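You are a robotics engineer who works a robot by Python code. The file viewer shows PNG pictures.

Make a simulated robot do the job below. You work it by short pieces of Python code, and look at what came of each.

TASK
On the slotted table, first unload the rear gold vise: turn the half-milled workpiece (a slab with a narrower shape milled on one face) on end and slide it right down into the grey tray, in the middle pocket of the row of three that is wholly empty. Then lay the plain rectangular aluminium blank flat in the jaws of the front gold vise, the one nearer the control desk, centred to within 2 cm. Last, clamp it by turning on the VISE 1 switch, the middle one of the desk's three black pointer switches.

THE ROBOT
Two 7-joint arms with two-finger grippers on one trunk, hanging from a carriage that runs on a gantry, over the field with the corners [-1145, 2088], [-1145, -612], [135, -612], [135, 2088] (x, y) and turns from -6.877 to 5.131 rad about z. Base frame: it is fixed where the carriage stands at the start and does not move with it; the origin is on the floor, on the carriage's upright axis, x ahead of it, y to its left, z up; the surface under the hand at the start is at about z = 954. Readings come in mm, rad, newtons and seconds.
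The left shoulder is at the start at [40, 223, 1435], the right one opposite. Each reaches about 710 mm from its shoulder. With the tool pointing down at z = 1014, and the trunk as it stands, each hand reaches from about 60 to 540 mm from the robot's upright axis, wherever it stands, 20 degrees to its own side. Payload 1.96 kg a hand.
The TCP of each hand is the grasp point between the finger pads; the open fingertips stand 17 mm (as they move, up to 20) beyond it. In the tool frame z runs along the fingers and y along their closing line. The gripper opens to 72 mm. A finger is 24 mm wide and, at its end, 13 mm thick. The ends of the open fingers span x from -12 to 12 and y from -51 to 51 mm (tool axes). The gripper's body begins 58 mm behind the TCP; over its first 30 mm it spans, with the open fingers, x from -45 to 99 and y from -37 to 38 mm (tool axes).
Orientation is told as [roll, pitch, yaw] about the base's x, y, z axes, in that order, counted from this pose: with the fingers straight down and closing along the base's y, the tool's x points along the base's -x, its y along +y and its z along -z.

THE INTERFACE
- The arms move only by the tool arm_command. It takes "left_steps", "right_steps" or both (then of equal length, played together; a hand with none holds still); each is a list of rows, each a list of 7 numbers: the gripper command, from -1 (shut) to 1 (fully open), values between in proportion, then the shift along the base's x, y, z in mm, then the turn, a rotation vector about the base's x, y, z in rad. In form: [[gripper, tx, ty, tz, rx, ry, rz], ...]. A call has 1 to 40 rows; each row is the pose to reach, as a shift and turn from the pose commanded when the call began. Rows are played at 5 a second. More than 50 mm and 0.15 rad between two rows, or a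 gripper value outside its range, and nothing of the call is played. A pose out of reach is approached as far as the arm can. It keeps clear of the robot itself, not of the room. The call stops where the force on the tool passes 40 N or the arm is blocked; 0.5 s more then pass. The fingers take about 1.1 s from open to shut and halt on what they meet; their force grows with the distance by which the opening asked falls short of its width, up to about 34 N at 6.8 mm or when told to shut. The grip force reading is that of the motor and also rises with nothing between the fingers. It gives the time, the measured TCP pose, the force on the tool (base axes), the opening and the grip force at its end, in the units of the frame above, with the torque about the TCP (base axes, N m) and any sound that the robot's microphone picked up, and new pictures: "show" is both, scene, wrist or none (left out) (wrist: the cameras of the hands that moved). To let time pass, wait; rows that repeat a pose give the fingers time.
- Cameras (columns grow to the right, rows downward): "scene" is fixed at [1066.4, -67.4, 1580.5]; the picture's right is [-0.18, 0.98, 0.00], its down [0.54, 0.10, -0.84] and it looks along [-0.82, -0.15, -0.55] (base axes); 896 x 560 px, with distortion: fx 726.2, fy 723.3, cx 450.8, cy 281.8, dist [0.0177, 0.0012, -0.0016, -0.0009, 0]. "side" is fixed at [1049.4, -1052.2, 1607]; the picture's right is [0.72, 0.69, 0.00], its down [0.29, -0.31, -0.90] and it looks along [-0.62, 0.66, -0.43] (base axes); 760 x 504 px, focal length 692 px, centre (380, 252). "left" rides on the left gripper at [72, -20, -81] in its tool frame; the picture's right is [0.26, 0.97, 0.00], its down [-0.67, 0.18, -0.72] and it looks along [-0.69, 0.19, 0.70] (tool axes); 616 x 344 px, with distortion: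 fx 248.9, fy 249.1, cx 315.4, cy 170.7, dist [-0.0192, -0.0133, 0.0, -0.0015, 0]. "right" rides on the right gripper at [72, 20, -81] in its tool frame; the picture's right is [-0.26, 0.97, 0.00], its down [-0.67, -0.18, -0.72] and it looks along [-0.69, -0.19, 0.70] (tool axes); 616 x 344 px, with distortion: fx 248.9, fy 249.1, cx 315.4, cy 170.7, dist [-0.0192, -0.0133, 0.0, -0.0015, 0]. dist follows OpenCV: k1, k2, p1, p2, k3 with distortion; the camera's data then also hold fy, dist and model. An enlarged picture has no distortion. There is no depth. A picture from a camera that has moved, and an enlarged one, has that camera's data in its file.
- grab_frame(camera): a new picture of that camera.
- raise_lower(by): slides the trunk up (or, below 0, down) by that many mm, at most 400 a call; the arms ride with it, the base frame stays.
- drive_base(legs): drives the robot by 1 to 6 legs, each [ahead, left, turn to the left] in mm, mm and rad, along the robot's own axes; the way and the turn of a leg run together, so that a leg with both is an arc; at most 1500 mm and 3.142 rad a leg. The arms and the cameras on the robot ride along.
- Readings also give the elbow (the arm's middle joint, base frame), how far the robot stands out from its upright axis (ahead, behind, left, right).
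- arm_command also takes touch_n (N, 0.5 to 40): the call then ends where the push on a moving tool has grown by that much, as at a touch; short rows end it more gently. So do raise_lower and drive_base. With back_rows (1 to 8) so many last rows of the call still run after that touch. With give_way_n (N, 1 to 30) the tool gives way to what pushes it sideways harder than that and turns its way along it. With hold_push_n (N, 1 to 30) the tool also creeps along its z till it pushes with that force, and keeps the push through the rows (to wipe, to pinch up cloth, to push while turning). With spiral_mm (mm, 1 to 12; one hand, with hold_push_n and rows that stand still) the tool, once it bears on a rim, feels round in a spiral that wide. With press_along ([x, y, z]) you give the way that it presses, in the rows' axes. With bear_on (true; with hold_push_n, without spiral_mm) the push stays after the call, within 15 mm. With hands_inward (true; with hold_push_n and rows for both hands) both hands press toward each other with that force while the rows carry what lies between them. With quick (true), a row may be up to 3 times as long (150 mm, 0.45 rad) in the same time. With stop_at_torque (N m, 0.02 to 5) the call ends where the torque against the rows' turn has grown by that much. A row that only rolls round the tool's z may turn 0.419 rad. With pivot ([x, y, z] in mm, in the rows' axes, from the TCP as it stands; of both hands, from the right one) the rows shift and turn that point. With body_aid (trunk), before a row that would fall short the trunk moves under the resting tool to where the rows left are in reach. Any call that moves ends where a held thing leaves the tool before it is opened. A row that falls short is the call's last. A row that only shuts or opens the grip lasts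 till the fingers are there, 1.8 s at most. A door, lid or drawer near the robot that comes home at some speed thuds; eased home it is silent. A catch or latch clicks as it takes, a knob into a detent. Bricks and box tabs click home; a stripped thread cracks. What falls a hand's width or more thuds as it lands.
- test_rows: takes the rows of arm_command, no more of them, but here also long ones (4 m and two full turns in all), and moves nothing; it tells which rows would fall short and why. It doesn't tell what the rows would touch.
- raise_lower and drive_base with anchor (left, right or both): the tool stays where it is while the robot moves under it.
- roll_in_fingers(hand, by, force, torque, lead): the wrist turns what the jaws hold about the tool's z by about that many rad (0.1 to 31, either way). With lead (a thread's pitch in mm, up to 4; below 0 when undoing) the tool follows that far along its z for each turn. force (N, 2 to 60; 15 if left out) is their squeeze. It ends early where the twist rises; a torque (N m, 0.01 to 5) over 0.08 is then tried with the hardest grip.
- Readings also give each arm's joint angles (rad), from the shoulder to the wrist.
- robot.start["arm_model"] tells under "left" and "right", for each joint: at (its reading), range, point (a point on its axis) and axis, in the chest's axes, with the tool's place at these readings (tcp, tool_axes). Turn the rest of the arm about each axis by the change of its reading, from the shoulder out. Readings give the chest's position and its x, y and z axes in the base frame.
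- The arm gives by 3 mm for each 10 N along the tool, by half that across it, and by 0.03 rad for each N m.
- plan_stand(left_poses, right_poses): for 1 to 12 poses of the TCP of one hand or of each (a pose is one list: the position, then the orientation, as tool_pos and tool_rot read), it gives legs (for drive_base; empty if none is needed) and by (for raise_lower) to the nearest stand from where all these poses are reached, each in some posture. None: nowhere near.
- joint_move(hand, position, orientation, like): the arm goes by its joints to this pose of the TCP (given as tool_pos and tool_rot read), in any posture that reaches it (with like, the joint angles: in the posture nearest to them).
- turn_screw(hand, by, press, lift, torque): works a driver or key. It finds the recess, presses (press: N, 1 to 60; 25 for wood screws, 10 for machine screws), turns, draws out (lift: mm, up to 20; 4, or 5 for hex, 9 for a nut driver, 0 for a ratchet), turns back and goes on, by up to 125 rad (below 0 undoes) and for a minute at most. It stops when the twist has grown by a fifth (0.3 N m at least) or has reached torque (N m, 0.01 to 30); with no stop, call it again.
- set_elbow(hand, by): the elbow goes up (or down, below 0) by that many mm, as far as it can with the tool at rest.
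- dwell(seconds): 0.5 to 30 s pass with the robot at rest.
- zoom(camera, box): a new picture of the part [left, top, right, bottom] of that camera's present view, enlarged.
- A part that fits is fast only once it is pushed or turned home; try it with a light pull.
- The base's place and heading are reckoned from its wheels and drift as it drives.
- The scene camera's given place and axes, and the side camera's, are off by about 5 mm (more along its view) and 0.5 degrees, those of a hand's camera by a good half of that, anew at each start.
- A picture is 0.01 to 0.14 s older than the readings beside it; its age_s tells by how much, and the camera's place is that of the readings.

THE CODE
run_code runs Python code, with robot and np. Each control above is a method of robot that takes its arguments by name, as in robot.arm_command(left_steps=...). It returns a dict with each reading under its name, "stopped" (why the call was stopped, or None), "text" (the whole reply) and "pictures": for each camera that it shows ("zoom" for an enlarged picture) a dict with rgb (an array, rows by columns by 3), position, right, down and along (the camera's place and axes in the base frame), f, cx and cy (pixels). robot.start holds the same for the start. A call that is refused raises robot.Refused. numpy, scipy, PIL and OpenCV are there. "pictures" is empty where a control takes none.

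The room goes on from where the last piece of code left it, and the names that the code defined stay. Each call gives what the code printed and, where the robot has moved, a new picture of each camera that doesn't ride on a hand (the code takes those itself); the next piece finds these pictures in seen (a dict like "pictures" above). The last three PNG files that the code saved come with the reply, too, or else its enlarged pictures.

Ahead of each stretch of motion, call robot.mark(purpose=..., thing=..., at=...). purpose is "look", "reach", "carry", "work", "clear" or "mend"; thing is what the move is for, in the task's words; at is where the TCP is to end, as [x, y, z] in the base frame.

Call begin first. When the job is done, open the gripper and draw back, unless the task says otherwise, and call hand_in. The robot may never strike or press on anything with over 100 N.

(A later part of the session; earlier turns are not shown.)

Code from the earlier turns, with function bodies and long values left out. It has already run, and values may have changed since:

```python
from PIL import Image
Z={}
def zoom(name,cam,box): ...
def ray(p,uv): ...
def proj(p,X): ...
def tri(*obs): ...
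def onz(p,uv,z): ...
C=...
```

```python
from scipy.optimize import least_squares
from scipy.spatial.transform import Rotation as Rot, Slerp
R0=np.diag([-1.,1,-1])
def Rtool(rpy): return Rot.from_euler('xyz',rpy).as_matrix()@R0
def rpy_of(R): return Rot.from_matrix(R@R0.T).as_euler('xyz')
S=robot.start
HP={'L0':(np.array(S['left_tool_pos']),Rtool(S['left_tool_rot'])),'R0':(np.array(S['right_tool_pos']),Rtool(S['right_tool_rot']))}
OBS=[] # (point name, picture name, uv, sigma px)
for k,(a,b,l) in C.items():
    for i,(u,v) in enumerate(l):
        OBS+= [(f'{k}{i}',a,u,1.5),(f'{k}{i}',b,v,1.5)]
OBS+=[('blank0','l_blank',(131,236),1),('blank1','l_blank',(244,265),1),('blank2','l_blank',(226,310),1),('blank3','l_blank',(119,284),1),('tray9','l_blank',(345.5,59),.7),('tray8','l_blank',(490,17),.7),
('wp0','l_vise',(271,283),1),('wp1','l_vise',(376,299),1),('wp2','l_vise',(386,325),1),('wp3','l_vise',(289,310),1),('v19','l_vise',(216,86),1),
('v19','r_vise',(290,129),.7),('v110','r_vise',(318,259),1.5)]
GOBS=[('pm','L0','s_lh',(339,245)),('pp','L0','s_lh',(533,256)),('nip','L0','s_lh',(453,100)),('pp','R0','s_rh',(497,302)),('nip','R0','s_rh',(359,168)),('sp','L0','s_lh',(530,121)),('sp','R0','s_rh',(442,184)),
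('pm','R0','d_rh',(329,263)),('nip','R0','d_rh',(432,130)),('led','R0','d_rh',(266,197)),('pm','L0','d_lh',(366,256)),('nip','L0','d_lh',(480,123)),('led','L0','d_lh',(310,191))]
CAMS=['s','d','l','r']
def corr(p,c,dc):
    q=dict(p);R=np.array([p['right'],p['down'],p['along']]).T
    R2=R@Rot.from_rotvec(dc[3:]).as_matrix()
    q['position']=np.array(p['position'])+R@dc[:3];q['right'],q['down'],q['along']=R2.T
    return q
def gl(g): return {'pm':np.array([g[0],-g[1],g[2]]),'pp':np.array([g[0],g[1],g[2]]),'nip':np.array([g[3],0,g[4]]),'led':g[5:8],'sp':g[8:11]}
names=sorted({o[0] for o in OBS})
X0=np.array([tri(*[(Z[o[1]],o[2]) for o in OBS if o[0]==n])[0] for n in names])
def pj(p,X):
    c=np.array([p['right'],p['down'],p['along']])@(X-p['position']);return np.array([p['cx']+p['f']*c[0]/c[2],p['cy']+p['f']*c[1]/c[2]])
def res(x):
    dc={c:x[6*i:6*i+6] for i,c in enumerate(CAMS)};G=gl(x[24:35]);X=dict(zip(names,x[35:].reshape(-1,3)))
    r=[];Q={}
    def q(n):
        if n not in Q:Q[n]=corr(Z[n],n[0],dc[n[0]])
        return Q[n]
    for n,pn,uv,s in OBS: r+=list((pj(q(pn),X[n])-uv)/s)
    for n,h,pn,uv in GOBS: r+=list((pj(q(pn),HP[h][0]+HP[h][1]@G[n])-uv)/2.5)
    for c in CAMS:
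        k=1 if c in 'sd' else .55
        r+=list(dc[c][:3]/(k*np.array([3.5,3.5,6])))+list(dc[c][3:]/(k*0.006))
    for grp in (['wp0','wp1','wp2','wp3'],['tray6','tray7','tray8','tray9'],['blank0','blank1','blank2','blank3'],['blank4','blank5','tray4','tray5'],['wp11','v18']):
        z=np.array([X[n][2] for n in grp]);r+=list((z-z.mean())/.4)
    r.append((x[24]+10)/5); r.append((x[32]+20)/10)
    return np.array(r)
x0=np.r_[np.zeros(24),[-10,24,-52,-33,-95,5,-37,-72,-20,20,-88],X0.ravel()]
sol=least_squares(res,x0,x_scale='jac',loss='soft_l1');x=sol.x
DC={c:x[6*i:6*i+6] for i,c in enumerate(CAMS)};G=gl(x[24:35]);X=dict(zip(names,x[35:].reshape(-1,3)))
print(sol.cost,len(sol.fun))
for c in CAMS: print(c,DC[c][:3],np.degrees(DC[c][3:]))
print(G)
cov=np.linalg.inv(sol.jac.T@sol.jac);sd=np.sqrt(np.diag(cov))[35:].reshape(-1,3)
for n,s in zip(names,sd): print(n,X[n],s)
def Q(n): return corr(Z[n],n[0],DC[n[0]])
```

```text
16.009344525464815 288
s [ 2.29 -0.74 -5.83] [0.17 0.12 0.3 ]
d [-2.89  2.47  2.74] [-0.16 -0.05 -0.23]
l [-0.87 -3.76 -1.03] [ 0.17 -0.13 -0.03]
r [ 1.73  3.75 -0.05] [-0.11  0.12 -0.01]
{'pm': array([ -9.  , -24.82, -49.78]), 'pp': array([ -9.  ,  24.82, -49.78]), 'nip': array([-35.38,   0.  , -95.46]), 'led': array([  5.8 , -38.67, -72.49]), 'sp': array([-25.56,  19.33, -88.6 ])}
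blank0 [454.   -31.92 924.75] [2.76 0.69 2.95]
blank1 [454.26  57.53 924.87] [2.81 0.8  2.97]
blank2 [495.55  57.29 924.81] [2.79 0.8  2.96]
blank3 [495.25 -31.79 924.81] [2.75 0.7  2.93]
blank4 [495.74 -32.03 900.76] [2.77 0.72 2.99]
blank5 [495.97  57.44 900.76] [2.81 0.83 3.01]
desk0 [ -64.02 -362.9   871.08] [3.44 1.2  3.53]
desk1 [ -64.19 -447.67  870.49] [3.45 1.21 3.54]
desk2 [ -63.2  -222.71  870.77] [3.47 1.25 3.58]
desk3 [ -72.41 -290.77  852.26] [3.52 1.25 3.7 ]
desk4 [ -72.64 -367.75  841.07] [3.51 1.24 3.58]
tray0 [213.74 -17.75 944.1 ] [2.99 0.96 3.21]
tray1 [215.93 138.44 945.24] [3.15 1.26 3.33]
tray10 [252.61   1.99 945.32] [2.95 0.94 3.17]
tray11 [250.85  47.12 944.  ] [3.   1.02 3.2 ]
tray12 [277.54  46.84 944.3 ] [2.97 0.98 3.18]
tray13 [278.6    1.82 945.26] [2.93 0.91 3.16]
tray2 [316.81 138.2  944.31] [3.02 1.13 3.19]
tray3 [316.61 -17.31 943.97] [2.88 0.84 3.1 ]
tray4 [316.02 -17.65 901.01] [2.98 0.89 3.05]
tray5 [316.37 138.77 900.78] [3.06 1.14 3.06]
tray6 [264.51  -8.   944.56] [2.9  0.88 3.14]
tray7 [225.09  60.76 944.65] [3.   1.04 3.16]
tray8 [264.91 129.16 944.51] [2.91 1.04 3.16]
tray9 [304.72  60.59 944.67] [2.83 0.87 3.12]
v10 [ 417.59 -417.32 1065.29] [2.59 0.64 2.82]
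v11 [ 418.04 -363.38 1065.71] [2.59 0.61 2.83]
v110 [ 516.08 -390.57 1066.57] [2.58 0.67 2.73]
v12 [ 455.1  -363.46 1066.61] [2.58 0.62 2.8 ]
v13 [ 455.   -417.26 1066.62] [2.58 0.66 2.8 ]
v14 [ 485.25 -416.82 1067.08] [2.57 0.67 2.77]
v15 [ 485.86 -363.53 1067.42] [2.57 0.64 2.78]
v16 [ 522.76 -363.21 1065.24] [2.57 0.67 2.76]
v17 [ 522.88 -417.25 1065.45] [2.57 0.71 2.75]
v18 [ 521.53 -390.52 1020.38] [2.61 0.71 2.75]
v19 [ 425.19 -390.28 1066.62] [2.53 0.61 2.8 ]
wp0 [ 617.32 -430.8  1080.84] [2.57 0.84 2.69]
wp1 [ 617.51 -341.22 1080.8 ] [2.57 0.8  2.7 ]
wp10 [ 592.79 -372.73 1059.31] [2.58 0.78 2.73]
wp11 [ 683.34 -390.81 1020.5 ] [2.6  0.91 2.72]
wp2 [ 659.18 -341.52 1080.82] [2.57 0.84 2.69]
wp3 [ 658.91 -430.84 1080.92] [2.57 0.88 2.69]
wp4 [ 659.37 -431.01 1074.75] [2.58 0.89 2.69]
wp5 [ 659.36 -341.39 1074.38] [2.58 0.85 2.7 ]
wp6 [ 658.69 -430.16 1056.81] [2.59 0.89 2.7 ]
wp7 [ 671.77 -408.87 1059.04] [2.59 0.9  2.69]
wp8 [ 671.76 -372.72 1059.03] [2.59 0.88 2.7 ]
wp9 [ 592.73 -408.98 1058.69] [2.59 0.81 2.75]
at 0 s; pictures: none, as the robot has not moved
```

```python
for uv in [(345,121),(455,135),(515,141),(627,155),(200,339),(318,353),(381,360),(493,375)]: print('ins bottom',onz(Q('s_jaw1'),uv,1066.7))
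for uv in [(352,106),(377,75),(608,137),(629,102),(236,281),(208,323),(502,313),(478,356)]: print('ins top',onz(Q('s_jaw1'),uv,1070.7))
print(tri((Q('s_jaw1'),(352,106)),(Q('d_v1'),(263,154))),tri((Q('s_jaw1'),(236,281)),(Q('d_v1'),(402,221))),tri((Q('s_jaw1'),(608,137)),(Q('d_v1'),(384,88))),tri((Q('s_jaw1'),(502,313)),(Q('d_v1'),(521,153))))
print('standing',tri((Q('s_tray'),(508,56)),(Q('d_tray'),(327,54))),tri((Q('s_tray'),(571,92)),(Q('d_tray'),(382,54))))
for uv in [(243,248),(385,263),(387,316),(242,300)]: print('pocket s',onz(Q('s_tray'),uv,944.6))
for uv in [(254,292),(323,256),(378,276),(308,313)]: print('pocket d',onz(Q('d_tray'),uv,944.6))
print('jaw2 top',tri((Q('s_vise'),(285,303)),(Q('d_vise'),(404,345))),tri((Q('s_vise'),(443,328)),(Q('d_vise'),(500,272))))
print('switch',tri((Q('s_desk'),(389,193)),(Q('d_desk'),(268,208))),tri((Q('s_desk'),(413,235)),(Q('d_desk'),(345,217))))
AM=robot.start['arm_model']
def fk(h,q,pts=False):
    m=AM[h];R=np.eye(3);t=np.zeros(3);Pn=[]
    for i in range(7):
        p=np.array(m['point'][i]);a=np.array(m['axis'][i]);Pn.append(R@p+t)
        Ri=Rot.from_rotvec(a/np.linalg.norm(a)*(q[i]-m['at'][i])).as_matrix()
        t=t+R@(p-Ri@p);R=R@Ri
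    o=(R@np.array(m['tcp'])+t,R@np.array(m['tool_axes']).T)
    return o+(np.array(Pn),) if pts else o
for h in ['left','right']:
    print(fk(h,np.zeros(7),True))
zoom('s_rt','scene',[340,325,480,425]);zoom('d_rt','side',[380,290,520,370]);zoom('d_lamp','side',[500,30,700,270])
```

```text
ins bottom [ 442.94 -417.85 1066.7 ]
ins bottom [ 443.43 -396.99 1066.7 ]
ins bottom [ 443.25 -385.87 1066.7 ]
ins bottom [ 443.69 -364.92 1066.7 ]
ins bottom [ 503.71 -417.47 1066.7 ]
ins bottom [ 503.71 -396.53 1066.7 ]
ins bottom [ 503.59 -385.46 1066.7 ]
ins bottom [ 504.01 -365.65 1066.7 ]
ins top [ 443.45 -415.66 1070.7 ]
ins top [ 434.04 -414.95 1070.7 ]
ins top [ 444.2  -367.72 1070.7 ]
ins top [ 433.89 -367.7  1070.7 ]
ins top [ 492.82 -415.26 1070.7 ]
ins top [ 503.98 -415.2  1070.7 ]
ins top [ 493.07 -367.86 1070.7 ]
ins top [ 504.25 -367.59 1070.7 ]
(array([ 445.9 , -414.45, 1072.18]), [np.float64(0.41066727551715476), np.float64(0.41066727551736026)]) (array([ 494.69, -414.14, 1072.32]), [np.float64(0.02874402814631331), np.float64(0.028744028146557715)]) (array([ 446.15, -366.83, 1072.08]), [np.float64(0.17054509249065625), np.float64(0.17054509249052743)]) (array([ 494.72, -367.03, 1072.05]), [np.float64(0.08946774643662556), np.float64(0.08946774643647282)])
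standing (array([ 225.24,   77.08, 1011.61]), [np.float64(0.12268932813765351), np.float64(0.12268932813755487)]) (array([ 238.1 ,   95.69, 1009.45]), [np.float64(0.39645839101224467), np.float64(0.3964583910123994)])
pocket s [251.51   2.12 944.6 ]
pocket s [251.42  47.08 944.6 ]
pocket s [278.15  46.8  944.6 ]
pocket s [278.07   1.9  944.6 ]
pocket d [252.07   2.74 944.6 ]
pocket d [251.94  45.67 944.6 ]
pocket d [277.64  46.45 944.6 ]
pocket d [277.53   3.02 944.6 ]
jaw2 top (array([ 663.01, -407.71, 1061.45]), [np.float64(0.13609729392853948), np.float64(0.13609729392860334)]) (array([ 663.18, -363.1 , 1061.14]), [np.float64(0.017580470654113403), np.float64(0.017580470654148576)])
switch (array([ -87.12, -375.86,  869.65]), [np.float64(0.29767432012375133), np.float64(0.29767432012367967)]) (array([ -56.14, -359.04,  871.  ]), [np.float64(0.10181803528091664), np.float64(0.10181803528127009)])
(array([  40.  ,  222.75, -707.05]), array([[-1.,  0., -0.],
       [ 0.,  1.,  0.],
       [ 0.,  0., -1.]]), array([[  40.  ,  157.9 ,    0.  ],
       [  40.  ,  222.7 ,    0.  ],
       [  40.05,  222.66,  -78.23],
       [  12.32,  222.73, -260.59],
       [  40.08,  222.76, -464.63],
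       [  40.04,  222.75, -534.05],
       [  40.03,  222.75, -589.05]]))
(array([  40.  , -222.75, -706.93]), array([[-1.,  0.,  0.],
       [ 0.,  1., -0.],
       [-0., -0., -1.]]), array([[  40.  , -157.9 ,    0.  ],
       [  40.  , -222.7 ,    0.  ],
       [  39.97, -222.65,  -78.2 ],
       [  12.2 , -222.69, -260.59],
       [  39.97, -222.72, -464.58],
       [  39.97, -222.74, -533.93],
       [  39.98, -222.74, -588.93]]))
s_rt (563, 896, 3) {'position': array([1066.4,  -67.4, 1580.5]), 'right': array([-0.18,  0.98,  0.  ]), 'down': array([ 0.54,  0.1 , -0.84]), 'along': array([-0.82, -0.15, -0.55]), 'f': 4070.2, 'cx': 676.3, 'cy': -243.1, 'age_s': 0.098}
d_rt (504, 760, 3) {'position': array([ 1049.4, -1052.2,  1607. ]), 'right': array([0.72, 0.69, 0.  ]), 'down': array([ 0.29, -0.31, -0.9 ]), 'along': array([-0.62,  0.66, -0.43]), 'f': 3758.5, 'cx': 0.0, 'cy': -171.4, 'age_s': 0.123}
d_lamp (504, 760, 3) {'position': array([ 1049.4, -1052.2,  1607. ]), 'right': array([0.72, 0.69, 0.  ]), 'down': array([ 0.29, -0.31, -0.9 ]), 'along': array([-0.62,  0.66, -0.43]), 'f': 1454.0, 'cx': -38.0, 'cy': 466.2, 'age_s': 0.123}
at 0 s; pictures: s_rt.png, d_rt.png, d_lamp.png
```

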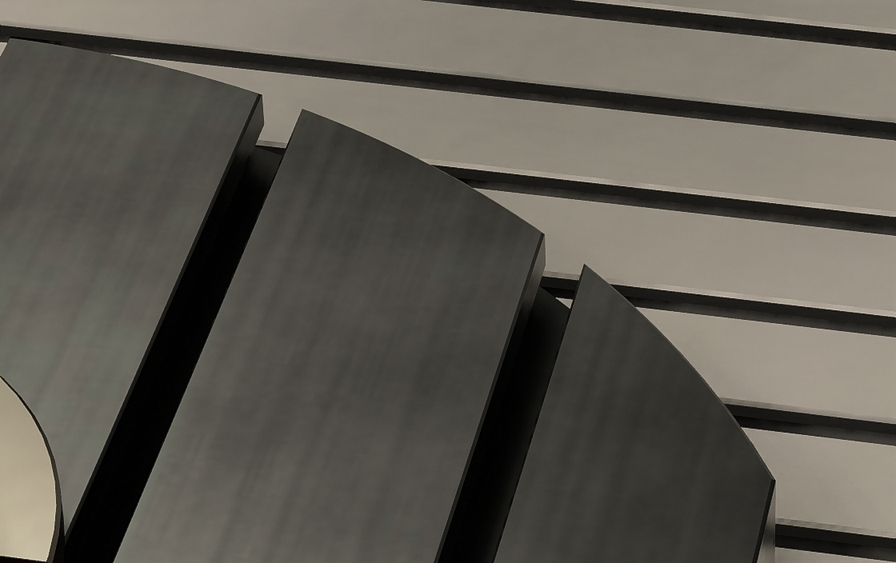

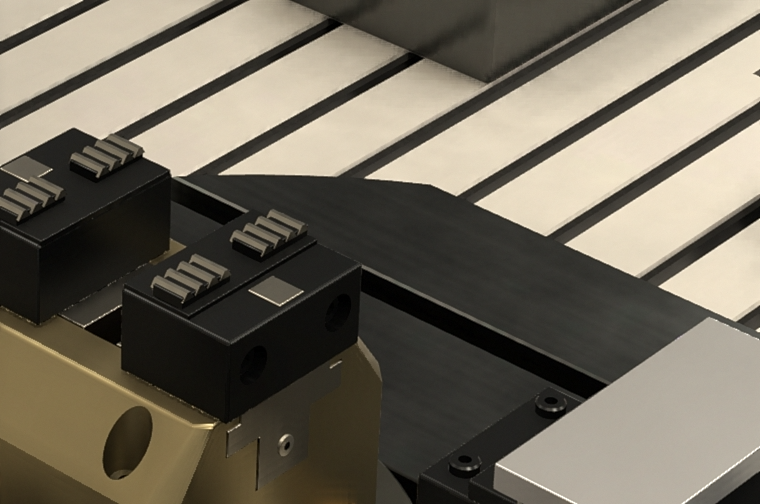

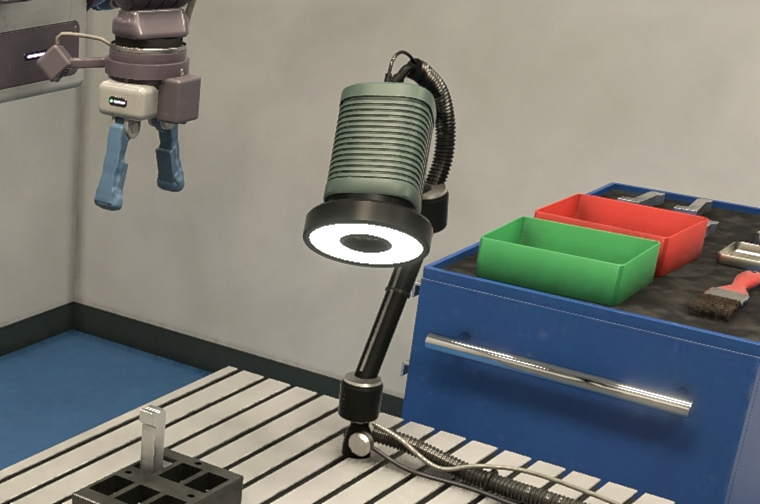

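```python
print('round table',tri((Q('s_rt'),(775,481)),(Q('d_rt'),(431,185))))
Z['s_0']=robot.start['pictures']['scene'];Z['d_0']=robot.start['pictures']['side'];Z['l_0']=Z['left0']
print('lamp',tri((Q('s_0'),(852,240)),(Q('d_0'),(560,128))),tri((Q('s_0'),(852,240)),(Q('l_0'),(558,210))))
print('trunk',tri((Q('s_0'),(756,58)),(Q('d_0'),(442,70))),tri((Q('s_0'),(523,51)),(Q('d_0'),(340,89))))
print('table corner',tri((Q('s_0'),(231,272)),(Q('d_0'),(131,380))))
def ik(h,p,R,q0,wm=0.02):
    rg=np.array(AM[h]['range']);mid=rg.mean(1);hw=(rg[:,1]-rg[:,0])/2
    def f(q):
        t,Rq=fk(h,q)
        return np.r_[(t-p)/100,Rot.from_matrix(Rq@R.T).as_rotvec()*2,wm*((q-mid)/hw)**3]
    s=least_squares(f,np.clip(q0,rg[:,0]+1e-3,rg[:,1]-1e-3),bounds=(rg[:,0],rg[:,1]),max_nfev=60)
    q=s.x;return q,np.linalg.norm(s.fun[:6]),np.min(np.minimum(q-rg[:,0],rg[:,1]-q))
def tochest(st,p,R):
    Rb=Rot.from_euler('z',st[2]).as_matrix();return Rb.T@(np.array(p)-[st[0],st[1],st[3]]),Rb.T@R
import time
d=np.radians
qL=np.array(S['left_joint angles'])
poses={'vise2':([638,-358,1078],[0,d(45),d(90)]),'tray':([262,24,975],[0,d(-45),0]),'trayup':([262,24,1040],[0,d(-45),0]),'tray_b':([268,24,975],[0,d(-45),d(180)]),'blank':([475,13,925],[0,0,d(90)]),'blank-':([475,13,925],[0,0,d(-90)]),'v1':([470,-390,1092],[0,0,d(90)]),'v1-':([470,-390,1092],[0,0,d(-90)]),'vise2B':([638,-358,1078],[0,d(-45),d(-90)]),'trayB':([268,24,975],[0,d(45),0])}
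t0=time.time()
for st in [(135,-350,0,1400),(100,-400,0,1400),(60,-380,0,1380),(135,-250,-0.5,1400)]:
    print(st)
    for k,(p,r) in poses.items():
        pc,Rc=tochest(st,p,Rtool(r))
        best=min([ik('left',pc,Rc,q0) for q0 in [qL,np.array([1.5,.5,0,1.2,0,0,0])]],key=lambda a:(a[1]>0.01,-a[2] if a[1]<=0.01 else a[1]))
        print('  ',k,best[0],round(best[1],3),round(best[2],2))
print(time.time()-t0)
```

```text
round table (array([ 399.22, -163.88,  953.03]), [np.float64(0.01352546295799894), np.float64(0.013525462957759768)])
lamp (array([ 343.41,  229.36, 1212.89]), [np.float64(6.124012243446376), np.float64(6.1240122434462325)]) (array([ 367.54,  221.45, 1220.44]), [np.float64(1.9984571864474692), np.float64(1.998457186447486)])
trunk (array([  81.01,  153.  , 1315.92]), [np.float64(2.786385504920741), np.float64(2.7863855049205974)]) (array([  72.86, -144.31, 1314.66]), [np.float64(1.5571805787035395), np.float64(1.557180578703755)])
table corner (array([  66.07, -641.58,  899.02]), [np.float64(2.428782612186296), np.float64(2.4287826121863207)])
(135, -350, 0, 1400)
   vise2 [ 1.41  0.09  0.98  0.75  0.25 -0.75  1.21] 0.0 0.49
   tray [-0.25  1.34  1.48  1.88 -1.19  0.24 -2.06] 0.0 0.27
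   trayup [ 0.08  1.55  1.06  2.17 -1.29  0.21 -2.16] 0.001 0.18
   tray_b [ 1.46  0.73  0.37  1.59  0.86 -0.48  2.3 ] 0.0 0.61
   blank [ 1.45  0.69  0.48  1.35  0.4  -0.11  0.79] 0.0 1.07
   blank- [ 1.51  0.27 -0.24  1.36 -0.26 -0.14 -1.79] 0.0 0.67
   v1 [ 1.74 -0.22  1.04  1.44  1.03 -0.24  1.69] 0.0 0.18
   v1- [ 1.76 -0.23  1.03  1.45  1.01 -0.25 -1.44] 0.0 0.17
   vise2B [ 1.45  0.06  0.73  0.77 -0.08 -0.76 -1.64] 0.0 0.46
   trayB [ 1.54  0.54  0.06  1.64  0.48 -0.57 -0.65] 0.0 0.88
(100, -400, 0, 1400)
   vise2 [ 1.27 -0.02  0.8   0.23  0.   -1.11  1.37] 0.022 0.19
   tray [ 0.09  1.44  1.25  1.78 -1.05  0.21 -1.83] 0.0 0.42
   trayup [ 2.16  1.43 -0.94  2.04 -1.18  0.22 -1.87] 0.0 0.28
   tray_b [ 1.44  0.67  0.27  1.32  0.84 -0.68  2.14] 0.0 0.63
   blank [ 1.37  0.66  0.47  1.02  0.36 -0.35  0.71] 0.0 0.99
   blank- [ 1.36  0.3  -0.43  0.99 -0.51 -0.31 -1.6 ] 0.0 0.7
   v1 [ 1.78 -0.09  0.95  1.47  0.95 -0.27  1.58] 0.0 0.31
   v1- [ 1.8  -0.1   0.93  1.48  0.93 -0.28 -1.54] 0.0 0.3
   vise2B [ 1.27 -0.02  0.8   0.23 -0.   -1.11 -1.77] 0.022 0.19
   trayB [ 1.5   0.53 -0.02  1.39  0.46 -0.76 -0.76] 0.0 0.93
(60, -380, 0, 1380)
   vise2 [ 1.32 -0.07  0.79  0.21  0.   -1.05  1.44] 0.278 0.17
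   tray [ 0.66  1.49  0.82  1.93 -0.93  0.3  -1.87] 0.0 0.53
   trayup [ 2.24  1.31 -0.9   2.18 -1.12  0.33 -1.86] 0.0 0.33
   tray_b [ 1.51  0.57  0.25  1.29  0.86 -0.79  2.18] 0.0 0.61
   blank [ 1.4   0.55  0.46  0.92  0.41 -0.46  0.76] 0.0 0.88
   blank- [ 1.4   0.27 -0.38  0.9  -0.47 -0.45 -1.56] 0.0 0.67
   v1 [ 1.8  -0.21  0.91  1.19  0.96 -0.45  1.47] 0.0 0.19
   v1- [ 1.81 -0.22  0.88  1.2   0.93 -0.47 -1.64] 0.0 0.18
   vise2B [ 1.32 -0.07  0.79  0.21  0.   -1.05 -1.7 ] 0.278 0.17
   trayB [ 1.57  0.46  0.01  1.36  0.52 -0.87 -0.74] 0.0 0.86
(135, -250, -0.5, 1400)
   vise2 [ 1.48  0.7   1.02  1.4   0.2  -0.26  1.34] 0.0 1.1
   tray [ 0.57  0.33  0.11  1.98 -0.    2.01  0.3 ] 0.287 0.0
   trayup [-1.15  0.83  2.09  2.06 -1.47  0.08 -2.38] 0.321 0.0
   tray_b [ 0.84  1.32  1.    1.95  0.84 -0.09  2.49] 0.0 0.51
   blank [1.39 1.23 0.47 1.81 0.32 0.29 0.91] 0.0 0.7
   blank- [ 1.44  0.43 -0.4   1.8  -0.47  0.33 -1.61] 0.0 0.71
   v1 [ 1.8   0.02  0.95  1.61  0.95 -0.21  2.08] 0.0 0.42
   v1- [ 1.83 -0.    0.91  1.62  0.9  -0.23 -1.03] 0.0 0.4
   vise2B [ 1.72  0.47  0.42  1.39 -0.31 -0.25 -1.41] 0.0 0.87
   trayB [ 1.32  1.11  0.3   1.97  0.49 -0.16 -0.51] 0.0 0.54
7.467863321304321
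at 0 s; pictures: none, as the robot has not moved
```

```python
OBS+=[('rt','s_rt',(775,481),1.5),('rt','d_rt',(431,185),1.5)]
names=sorted({o[0] for o in OBS})
X0=np.array([tri(*[(Q(o[1]),o[2]) for o in OBS if o[0]==n])[0] for n in names])
def res2(x):
    return np.r_[res(x),(x[35:].reshape(-1,3)[names.index('rt'),2]-954)/0.7]
sol=least_squares(res2,np.r_[x[:35],X0.ravel()],x_scale='jac',loss='soft_l1');x=sol.x
DC={c:x[6*i:6*i+6] for i,c in enumerate(CAMS)};G=gl(x[24:35]);X=dict(zip(names,x[35:].reshape(-1,3)))
print(G)
for n in ['wp0','wp1','wp2','wp3','wp4','tray6','tray8','blank0','blank2','blank4','v13','v14']:print(n,X[n])
def tl(h,Xw): return HP[h][1].T@(Xw-HP[h][0])
print('pad top',tl('L0',tri((Q('s_lh'),(534,358)),(Q('d_lh'),(449,312)))[0]),'pad bottom',tl('L0',tri((Q('s_lh'),(551,462)),(Q('d_lh'),(456,388)))[0]))
print('bench leg',onz(Q('s_0'),(165,285),0))
poses={'pre':([639,-290,1085],[0,d(90),d(90)]),'vise2':([639,-369,1079],[0,d(90),d(90)]),'lift':([639,-369,1130],[0,d(90),d(90)]),'trayup':([257,24,1040],[0,0,0]),'tray':([257,24,985],[0,0,0]),'trayup2':([257,24,1060],[0,0,0]),'blank':([475,13,925],[0,0,d(90)]),'v1up':([470,-390,1130],[0,0,d(90)]),'v1':([470,-390,1092],[0,0,d(90)]),'blank-':([475,13,925],[0,0,d(-90)]),'v1-':([470,-390,1092],[0,0,d(-90)])}
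for st in [(125,-280,-.7,1435),(125,-330,-.6,1435),(125,-230,-.8,1435),(125,-280,-.9,1435),(125,-180,-.9,1435)]:
    print(st);q=qL
    for k,(p,r) in poses.items():
        pc,Rc=tochest(st,p,Rtool(r))
        best=ik('left',pc,Rc,q);q=best[0]
        el=Rot.from_euler('z',st[2]).apply(fk('left',q,True)[2][3])+[st[0],st[1],st[3]]
        print('  ',k,best[0],round(best[1],3),round(best[2],2),el)
    for yw in (30,-30):
        pc,Rc=tochest(st,[-71,-368,868],Rtool([0,0,d(yw)]));print('   sw',ik('right',pc,Rc,np.array([.5,.3,0,1.2,0,0,0])))
print(robot.plan_stand(left_poses=[list(map(float,p))+list(map(float,r)) for p,r in poses.values()])['text'])
```

```text
{'pm': array([ -9.19, -24.82, -50.54]), 'pp': array([ -9.19,  24.82, -50.54]), 'nip': array([-35.57,   0.  , -96.21]), 'led': array([  5.64, -38.62, -73.23]), 'sp': array([-25.67,  19.31, -89.33])}
wp0 [ 617.44 -430.77 1081.55]
wp1 [ 617.62 -341.2  1081.52]
wp2 [ 659.3  -341.49 1081.53]
wp3 [ 659.03 -430.81 1081.63]
wp4 [ 659.48 -430.98 1075.46]
tray6 [264.68  -8.02 945.41]
tray8 [265.09 129.11 945.36]
blank0 [454.13 -31.93 925.55]
blank2 [495.68  57.27 925.61]
blank4 [495.86 -32.05 901.57]
v13 [ 455.13 -417.23 1067.37]
v14 [ 485.38 -416.79 1067.83]
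pad top [ -7.83  28.03 -22.68] pad bottom [-7.48 35.76  6.19]
bench leg [-1125.37 -1620.13     0.  ]
(125, -280, -0.7, 1435)
   pre [ 0.35  0.89  1.88  0.88 -0.85 -1.05  1.42] 0.0 0.61 [ 474.1   -39.05 1265.44]
   vise2 [ 0.53  0.75  1.72  0.82 -0.78 -0.91  1.38] 0.0 0.68 [ 484.18  -86.54 1256.06]
   lift [ 0.69  0.97  1.52  1.18 -0.79 -0.71  1.38] 0.0 0.68 [ 509.54  -52.41 1302.77]
   trayup [-0.19  1.4   0.93  2.23 -1.05  0.57 -1.47] 0.0 0.28 [ 439.71   76.48 1371.86]
   tray [-0.07  1.26  0.92  2.02 -0.88  0.63 -1.25] 0.0 0.49 [ 436.5    64.04 1335.03]
   trayup2 [-0.23  1.44  0.91  2.3  -1.11  0.54 -1.55] 0.0 0.21 [ 441.27   78.68 1383.95]
   blank [0.85 1.36 0.72 1.62 0.01 0.19 0.86] 0.0 0.89 [ 491.92   30.35 1371.8 ]
   v1up [ 1.91  0.34  0.81  1.96  0.87 -0.08  2.22] 0.0 0.55 [ 529.85 -240.1  1501.78]
   v1 [1.78 0.33 0.81 1.88 0.86 0.   2.17] 0.0 0.61 [ 533.77 -247.14 1468.31]
   blank- [ 1.06  0.59 -0.44  1.56 -0.74  0.41 -1.52] 0.0 0.73 [ 529.95 -127.22 1311.33]
   v1- [ 1.83  0.28  0.72  1.89  0.76 -0.03 -0.93] 0.0 0.63 [ 526.48 -257.05 1481.57]
   sw (array([ 0.43,  0.22,  0.29,  1.57, -0.16,  1.09, -1.72]), np.float64(3.81660034551057e-05), np.float64(0.6238655276496665))
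   sw (array([ 0.31,  0.42,  0.49,  1.55, -0.4 ,  1.04, -1.13]), np.float64(0.00018253739785396606), np.float64(0.8203853081066759))
(125, -330, -0.6, 1435)
   pre [ 0.39  0.85  1.95  0.77 -0.73 -1.23  1.37] 0.0 0.62 [ 452.15  -68.18 1261.21]
   vise2 [ 0.55  0.72  1.76  0.75 -0.71 -1.06  1.35] 0.0 0.72 [ 464.4  -109.77 1254.54]
   lift [ 0.7   0.94  1.53  1.11 -0.76 -0.84  1.39] 0.0 0.71 [ 486.51  -71.6  1300.36]
   trayup [ 0.43  1.56  0.4   2.16 -0.83  0.43 -1.39] 0.0 0.36 [ 416.09   56.33 1412.96]
   tray [ 0.12  1.37  0.77  1.95 -0.77  0.48 -1.21] 0.0 0.57 [ 416.47   45.16 1362.25]
   trayup2 [ 0.52  1.72  0.36  2.23 -0.74  0.38 -1.48] 0.0 0.28 [ 399.28   66.1  1447.72]
   blank [ 1.01  1.32  0.53  1.5  -0.01  0.07  0.82] 0.0 1.01 [ 469.42    5.35 1372.7 ]
   v1up [ 1.93  0.37  0.79  2.04  0.85 -0.04  2.15] 0.0 0.47 [ 525.07 -242.52 1505.77]
   v1 [1.8  0.35 0.78 1.96 0.84 0.04 2.1 ] 0.0 0.56 [ 530.13 -249.9  1472.35]
   blank- [ 1.02  0.56 -0.56  1.42 -0.82  0.36 -1.48] 0.0 0.64 [ 508.18 -140.27 1302.73]
   v1- [ 1.85  0.31  0.7   1.97  0.76  0.02 -1.01] 0.0 0.55 [ 524.82 -259.37 1483.6 ]
   sw (array([ 0.21,  0.17,  0.45,  1.42, -0.13,  1.15, -1.72]), np.float64(4.5555604585052323e-05), np.float64(0.5672635511247234))
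   sw (array([ 0.05,  0.34,  0.68,  1.39, -0.5 ,  1.08, -1.24]), np.float64(0.00020126876769637397), np.float64(0.7390009170210987))
(125, -230, -0.8, 1435)
   pre [ 0.34  0.93  1.84  0.96 -0.91 -0.89  1.42] 0.0 0.56 [ 496.21  -16.21 1269.62]
   vise2 [ 0.52  0.76  1.71  0.85 -0.82 -0.79  1.39] 0.0 0.64 [ 501.44  -69.27 1256.53]
   lift [ 0.68  0.98  1.52  1.21 -0.81 -0.6   1.37] 0.0 0.66 [ 529.58  -38.54 1303.14]
   trayup [-0.48  1.24  1.22  2.29 -1.19  0.69 -1.62] 0.001 0.22 [ 442.81  104.2  1342.38]
   tray [-0.21  1.14  1.07  2.07 -0.98  0.75 -1.32] 0.0 0.44 [ 447.6    83.16 1310.09]
   trayup2 [-0.58  1.27  1.26  2.37 -1.27  0.65 -1.73] 0.001 0.14 [ 441.01  109.65 1352.87]
   blank [ 0.77  1.35  0.78  1.71 -0.    0.3   0.95] 0.0 0.8 [ 518.83   43.49 1367.64]
   v1up [ 1.89  0.33  0.82  1.86  0.88 -0.12  2.26] 0.0 0.59 [ 530.26 -235.53 1497.35]
   v1 [ 1.76  0.32  0.83  1.78  0.87 -0.05  2.21] 0.0 0.59 [ 533.08 -242.22 1464.07]
   blank- [ 1.08  0.58 -0.37  1.67 -0.69  0.48 -1.48] 0.0 0.78 [ 543.44 -122.94 1312.44]
   v1- [ 1.82  0.25  0.72  1.79  0.76 -0.09 -0.88] 0.0 0.66 [ 523.85 -252.21 1479.23]
   sw (array([ 0.64,  0.25,  0.13,  1.65, -0.22,  0.97, -1.76]), np.float64(3.239699265714427e-05), np.float64(0.6544844013891109))
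   sw (array([ 0.54,  0.5 ,  0.38,  1.65, -0.33,  0.92, -1.13]), np.float64(2.748235285960652e-05), np.float64(0.8659472954888816))
(125, -280, -0.9, 1435)
   pre [ 2.78  2.2  -0.23  1.19 -0.05 -1.11  0.77] 0.0 0.18 [ 467.89  -20.65 1277.28]
   vise2 [ 2.97  2.32 -0.19  1.23  0.27 -0.89  0.54] 0.073 0.0 [ 467.32  -53.18 1250.91]
   lift [ 2.87  2.17 -0.21  1.44  0.02 -0.82  0.79] 0.0 0.1 [ 480.98  -29.62 1281.38]
   trayup [ 1.64  2.04 -0.86  2.11 -0.88  0.4  -1.54] 0.0 0.4 [ 415.92   71.05 1407.32]
   tray [ 1.95  2.09 -1.03  1.91 -0.77  0.44 -1.4 ] 0.0 0.47 [ 408.06   65.5  1365.54]
   trayup2 [ 1.5   2.03 -0.76  2.18 -0.91  0.37 -1.6 ] 0.0 0.34 [ 416.77   72.09 1424.81]
   blank [ 2.03  1.88 -0.38  1.59  0.06  0.16  0.62] 0.0 0.68 [ 473.29   33.28 1372.01]
   v1up [1.98 0.58 0.7  2.17 0.86 0.04 2.31] 0.0 0.35 [ 559.91 -262.65 1506.5 ]
   v1 [1.83 0.58 0.71 2.08 0.84 0.12 2.26] 0.0 0.44 [ 564.2  -271.33 1472.97]
   blank- [ 0.7   0.53 -0.55  1.47 -1.02  0.67 -1.3 ] 0.001 0.45 [ 512.91 -178.24 1253.13]
   v1- [ 1.92  0.47  0.56  2.09  0.68  0.09 -0.83] 0.0 0.43 [ 551.17 -289.89 1494.36]
   sw (array([ 0.58,  0.21,  0.22,  1.64, -0.1 ,  1.03, -1.8 ]), np.float64(3.895374672746929e-05), np.float64(0.6093669503760114))
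   sw (array([ 0.49,  0.41,  0.41,  1.63, -0.25,  1.  , -1.15]), np.float64(4.872911657741586e-05), np.float64(0.8140022236748058))
(125, -180, -0.9, 1435)
   pre [ 0.32  0.95  1.82  1.01 -0.94 -0.76  1.41] 0.0 0.52 [ 515.66    0.52 1271.67]
   vise2 [ 0.52  0.76  1.71  0.85 -0.85 -0.7   1.4 ] 0.0 0.62 [ 514.66  -57.11 1255.56]
   lift [ 0.67  0.98  1.53  1.21 -0.83 -0.51  1.38] 0.0 0.63 [ 545.87  -28.77 1302.18]
   trayup [ 1.89  2.18 -0.95  2.35 -0.98  0.72 -1.89] 0.0 0.16 [ 386.72  172.6  1367.88]
   tray [ 2.16  2.18 -1.08  2.13 -0.8   0.76 -1.61] 0.0 0.38 [ 398.07  155.84 1330.54]
   trayup2 [ 1.76  2.2  -0.87  2.43 -1.02  0.69 -2.  ] 0.001 0.08 [ 377.39  179.04 1386.21]
   blank [ 2.27  1.97 -0.3   1.77  0.38  0.44  0.66] 0.0 0.59 [ 467.52  126.83 1344.04]
   v1up [ 2.97  2.57 -0.61  2.38 -0.38  1.58 -0.24] 1.312 0.0 [ 414.26   20.48 1207.27]
   v1 [ 2.97  2.57 -0.62  2.27 -0.19  1.46 -0.05] 1.272 0.0 [ 414.18   20.49 1207.24]
   blank- [ 2.36  1.9  -0.47  1.77  0.31  0.42 -2.41] 0.0 0.59 [ 483.29  117.08 1349.53]
   v1- [ 2.97  2.57 -0.57  2.24  0.02  1.41 -3.  ] 1.276 0.0 [ 415.32   20.41 1207.66]
   sw (array([ 0.83,  0.27,  0.02,  1.68, -0.25,  0.81, -1.81]), np.float64(2.7687098512749327e-05), np.float64(0.6682777838375862))
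   sw (array([ 0.77,  0.53,  0.27,  1.68, -0.22,  0.77, -1.1 ]), np.float64(0.00011137082987595281), np.float64(0.834115701837929))
legs: [[131.8, -375.0, 0.0], [0.0, 0.0, -0.524]]
by: -200.0
at 0 s; pictures: scene, side
```

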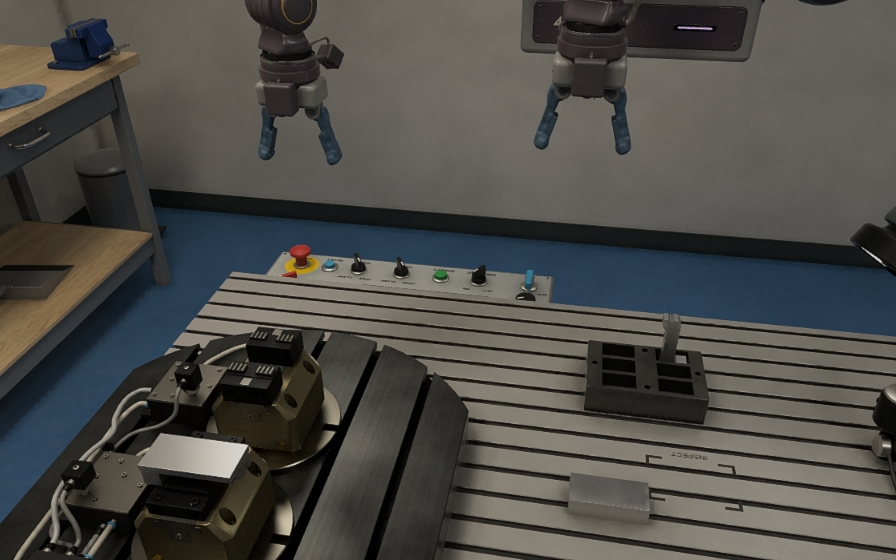

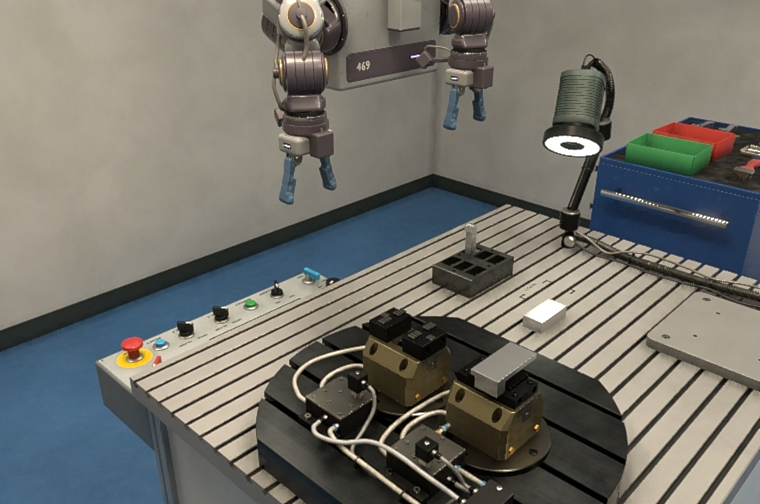

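```python
from scipy.interpolate import PchipInterpolator
ST=dict(robot.start)
def upd(r):
    ST.update({k:v for k,v in r.items() if k not in('pictures',)});return r
def cur(h): return np.array(ST[h+'_tool_pos'],float),Rtool(ST[h+'_tool_rot'])
def row(h,g,p,R):
    p0,Rc=cur(h);return [float(g)]+[float(v) for v in np.array(p)-p0]+[float(v) for v in Rot.from_matrix(R@Rc.T).as_rotvec()]
def asif(st,p,R):
    pc,Rc=tochest(st,p,R);return pc+[0,.5,1435.5],Rc
seq=['pre','vise2','lift','trayup','tray','trayup2','blank','v1up','v1']
for st in [(125,-340,-.7,1435.5),(125,-370,-.7,1435.5),(125,-340,-.6,1435.5),(125,-370,-.55,1380)]:
    rows=[row('left',1,*asif(st,poses[k][0],Rtool(poses[k][1]))) for k in seq]
    try:
        r=robot.test_rows(left_steps=rows);print(st,r['text'])
    except robot.Refused as e: print(e)
print(r.keys())
```

```text
(125, -340, -0.7, 1435.5) every row is in reach
(125, -370, -0.7, 1435.5) every row is in reach
(125, -340, -0.6, 1435.5) every row is in reach
(125, -370, -0.55, 1380) every row is in reach
dict_keys(['stopped', 'text', 'every row is in reach', 'pictures'])
at 0 s; pictures: scene, side
```

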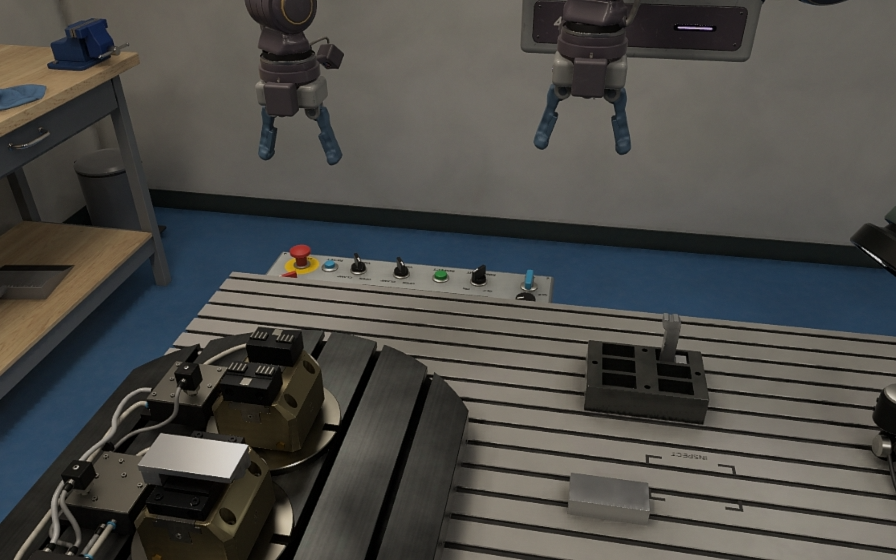

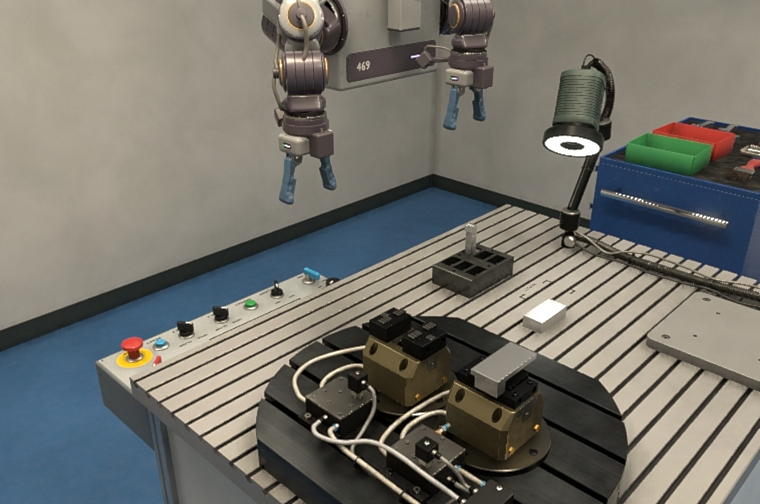

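```python
def leg_to(x,y,h):
    x0,y0,h0=ST['robot x, y, heading'];th=h-h0
    v=Rot.from_euler('z',-h0-th/2).apply([x-x0,y-y0,0])[:2]
    if abs(th)>1e-4: v=v*(th/2)/np.sin(th/2)
    return [float(v[0]),float(v[1]),float(th)]
robot.mark(purpose='reach',thing='half-milled workpiece',at=[638,-369,1079])
lg=leg_to(124,-347,-0.68);print(lg)
r=upd(robot.drive_base(legs=[lg]));print(r['text'])
```

```text
[238.83585269488486, -293.84000912972147, -0.678]
time: 2.5
left_tool_pos: [339.7, -584.2, 1289.7]
left_tool_rot: [0.0, 0.0, -0.658]
left_wrist_force: [0.2, 0.0, -0.8]
left_ft_torque: [-0.02, -0.04, 0.02]
left_finger_gap: 71.9
left_finger_force: 0.0
left_joint angles: [2.396, -0.223, 1.075, 1.689, 0.759, -0.716, 0.44]
left_elbow: [390.9, -376.0, 1609.9]
right_tool_pos: [101.6, -833.6, 1236.2]
right_tool_rot: [-0.001, 0.0, -0.658]
right_wrist_force: [0.2, 0.0, -0.1]
right_ft_torque: [0.0, 0.02, 0.0]
right_finger_gap: 72.1
right_finger_force: 0.1
right_joint angles: [2.686, 0.265, -0.62, 2.206, -0.07, -0.417, -0.635]
right_elbow: [82.1, -698.2, 1647.4]
trunk travel left (down, up): [-758.0, 82.0]
robot x, y, heading: [135.9, -352.9, -0.655]
stands out: [354.0, 94.0, 284.0, 450.0]
chest position: [132.1, -353.1, 1435.2]
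chest axes: [[0.7908, -0.612, -0.0001], [0.612, 0.7908, 0.0001], [0.0, -0.0001, 1.0]]
at 3 s; pictures: scene, side
```

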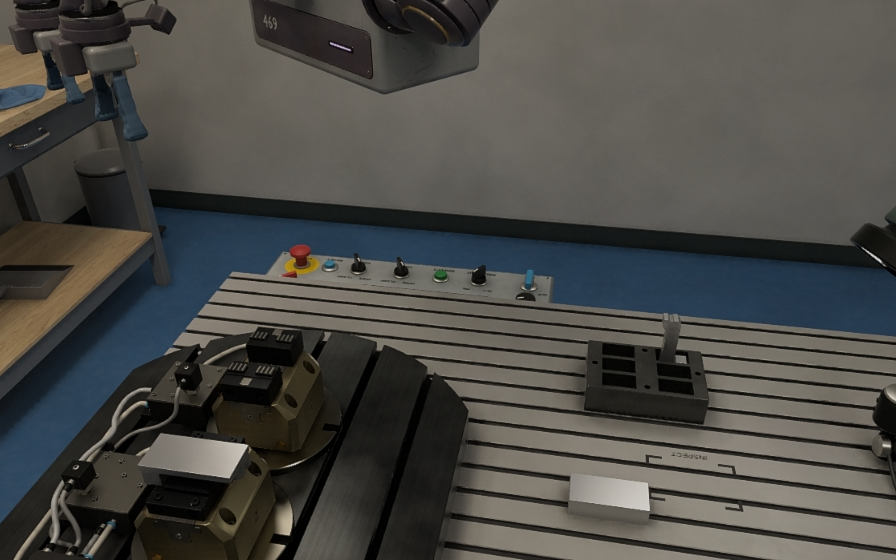

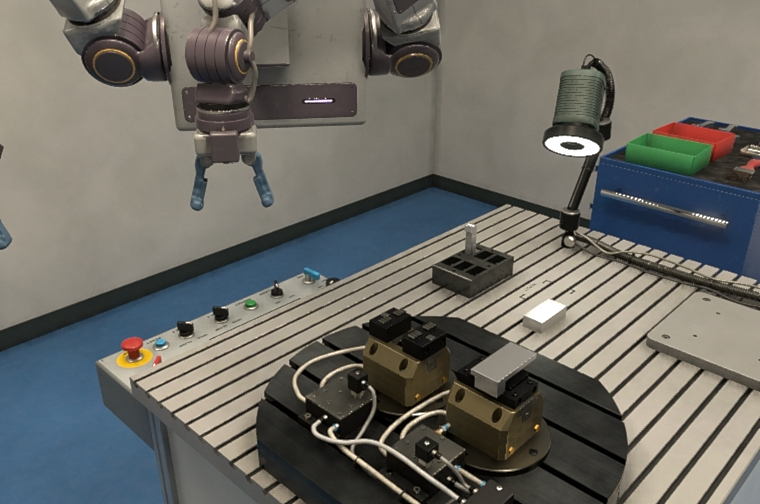

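```python
from PIL import ImageDraw
FULL={'s':'scene','d':'side','l':'left','r':'right'}
def zat(name,Xw,half=50,marks=None,lines=None):
    c=name[0]
    if c in 'sd': p=Q(c+'_0')
    else: p=robot.grab_frame(camera=FULL[c])['pictures'][FULL[c]]
    u,v=proj(p,np.array(Xw,float))[0];H,W=p['rgb'].shape[:2]
    hw=half*W/H
    u=np.clip(u,hw,W-hw);v=np.clip(v,half,H-half)
    r=robot.zoom(camera=FULL[c],box=[int(u-hw),int(v-half),int(u+hw),int(v+half)]);Z[name]=r['pictures']['zoom']
    draw(name,marks,lines)
def draw(name,marks=None,lines=None,sc=1):
    im=Image.fromarray(Z[name]['rgb'])
    if sc!=1: im=im.resize((im.width*sc,im.height*sc),Image.LANCZOS)
    D=ImageDraw.Draw(im)
    if marks is not None:
        uv=proj(Q(name),np.array(marks,float));print(name,uv.round(1).tolist())
        for u,v in uv*sc: D.ellipse([u-1.5,v-1.5,u+1.5,v+1.5],fill='red')
    for L in (lines or []):
        D.line([tuple(a) for a in proj(Q(name),np.array(L,float))*sc],fill='lime',width=1)
    im.save(name+'.png')
def gmarks(h):
    p,R=cur(h);return [p+R@G[k] for k in ['pm','pp','nip','led','sp']]
p,R=cur('left')
zat('s_h1',p+R@[0,0,-45],70,gmarks('left'));zat('d_h1',p+R@[0,0,-45],55,gmarks('left'))
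```

```text
s_h1 [[362.0, 252.0], [428.4, 291.9], [247.9, 120.2], [375.9, 151.2], [319.6, 154.3]]
d_h1 [[284.3, 250.7], [472.4, 242.7], [357.8, 106.5], [227.0, 154.8], [438.0, 119.5]]
at 3 s; pictures: s_h1.png, d_h1.png
```

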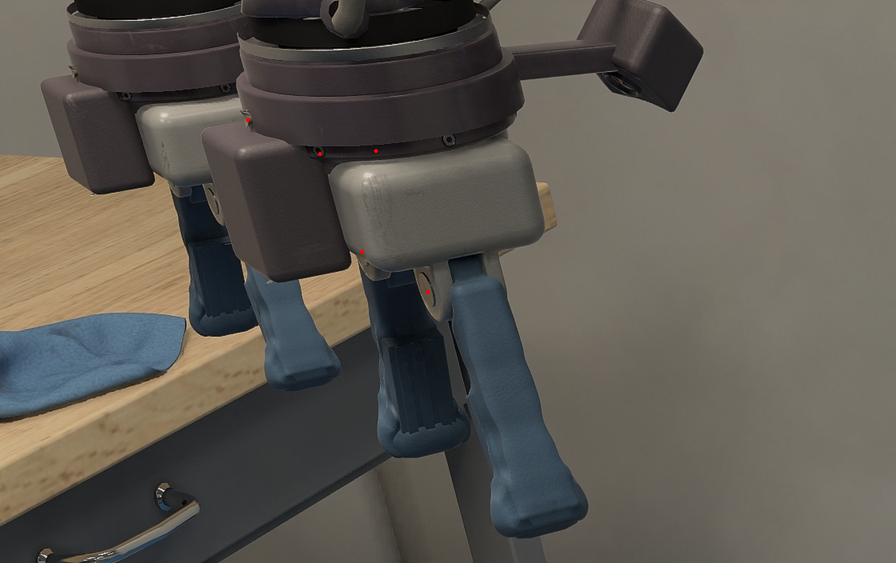

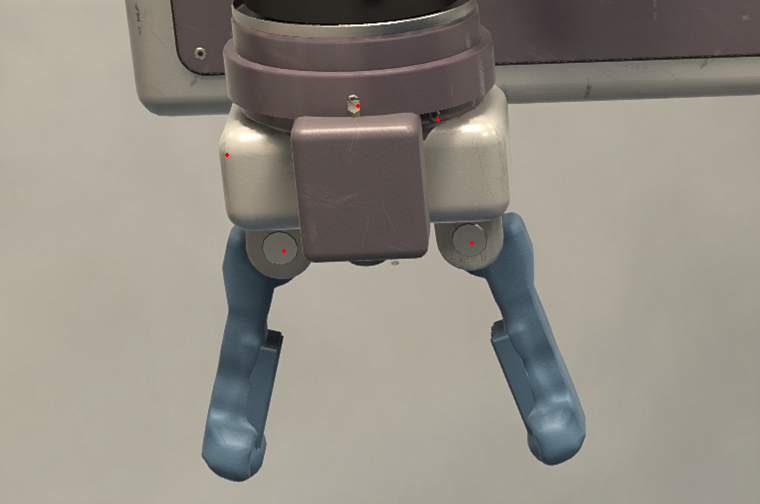

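```python
from scipy.interpolate import CubicSpline
def gcmd(w): return float(np.clip(w/36-1,-1,1))
def path(h,wps,g0,v=42,w=0.13,ease=3,vend=None,start=None):
    """wps: list of (pos,R or None,grip or None). Smooth path, eased at both ends."""
    p0,Rc=cur(h) if start is None else start
    Ps=np.array([p0]+[np.array(a[0],float) for a in wps])
    s=np.r_[0,np.cumsum(np.maximum(np.linalg.norm(np.diff(Ps,axis=0),axis=1),1e-3))];s/=s[-1]
    sp=PchipInterpolator(s,Ps)
    ki=[0]+[i+1 for i,a in enumerate(wps) if a[1] is not None];Rs=[Rc]+[a[1] for a in wps if a[1] is not None]
    ks=list(s[ki])
    if ks[-1]<1: ks.append(1.);Rs.append(Rs[-1])
    sl=Slerp(ks,Rot.from_matrix(np.array(Rs)))
    gi=[0]+[i+1 for i,a in enumerate(wps) if a[2] is not None];gs=[g0]+[a[2] for a in wps if a[2] is not None]
    u=np.linspace(0,1,800);PP=sp(u);RR=sl(u)
    c=np.r_[0,np.cumsum(np.maximum(np.linalg.norm(np.diff(PP,axis=0),axis=1)/v,(RR[1:]*RR[:-1].inv()).magnitude()/w))]
    n=1
    while True:
        k=np.arange(n);wt=np.minimum(1,np.minimum((k+1)/(ease+.5),(n-k)/(ease+1)))
        if wt.sum()>=c[-1]:break
        n+=1
    ui=np.clip(np.interp(np.cumsum(wt)/wt.sum()*c[-1],c,u),0,1)
    return [[float(np.interp(a,s[gi],gs))]+[float(b) for b in sp(a)-p0]+[float(b) for b in Rot.from_matrix(sl(a).as_matrix()@Rc.T).as_rotvec()] for a in ui]
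def show(h,r):
    print('stopped',r['stopped'],'t',r.get('time'))
    for k in ['tool_pos','tool_rot','wrist_force','ft_torque','finger_gap','finger_force','joint angles','elbow']: print(' ',k,r.get(h+'_'+k))
    print('  chest',r.get('chest position'))
    for l in r['text'].split('\n'):
        if not l.startswith(('left_','right_','time','trunk','robot x','stands','chest')): print('  >',l)
def go(h,rows,test=True,**kw):
    if test:
        t=robot.test_rows(**{h+'_steps':rows})['text']
        if 'every row is in reach' not in t: print('NOT RUN:',t);return None
    r=upd(robot.arm_command(**{h+'_steps':rows},**kw));show(h,r);return r
RG=Rtool([0,d(90),d(90)])
rows=path('left',[([530,-360,1215],None,None),([625,-283,1115],None,None),([638.3,-290,1083],RG,None),([638.3,-312,1079.5],RG,None)],1)
print(len(rows))
robot.mark(purpose='reach',thing='half-milled workpiece',at=[638,-369,1079])
r=go('left',rows)
p,R=cur('left');print(R)
WP=[X[f'wp{i}'] for i in (0,1,2,3,0)]
zat('s_h2',p,75,gmarks('left'));zat('d_h2',p,60,gmarks('left'))
Z['l_h2']=robot.zoom(camera='left',box=[100,0,530,242])['pictures']['zoom'];draw('l_h2',WP,sc=2)
```

```text
23
stopped None t 7.6
  tool_pos [639.3, -313.1, 1080.1]
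  tool_rot [-2.269, 1.569, -0.697]
  wrist_force [0.8, 0.2, -0.2]
  ft_torque [-0.01, 0.0, 0.02]
  finger_gap 71.9
  finger_force 0.0
  joint angles [0.304, 0.812, 1.965, 0.663, -1.025, -1.237, 1.597]
  elbow [460.5, -108.6, 1250.4]
  chest [131.7, -354.0, 1435.4]
  > left joints allow a turn about the tool's z of: [4.887, -2.443]
[[-0. -1.  0.]
 [ 0. -0. -1.]
 [ 1. -0.  0.]]
s_h2 [[615.0, 417.3], [680.2, 262.9], [835.8, 436.1], [683.2, 434.6], [827.3, 345.3]]
d_h2 [[524.2, 248.0], [397.1, 194.6], [518.7, 234.9], [600.2, 199.9], [464.2, 198.7]]
l_h2 [[348.1, 103.9], [366.3, 198.5], [262.6, 174.7], [278.1, 84.3], [348.1, 103.9]]
at 8 s; pictures: scene, side, s_h2.png, d_h2.png, l_h2.png
```

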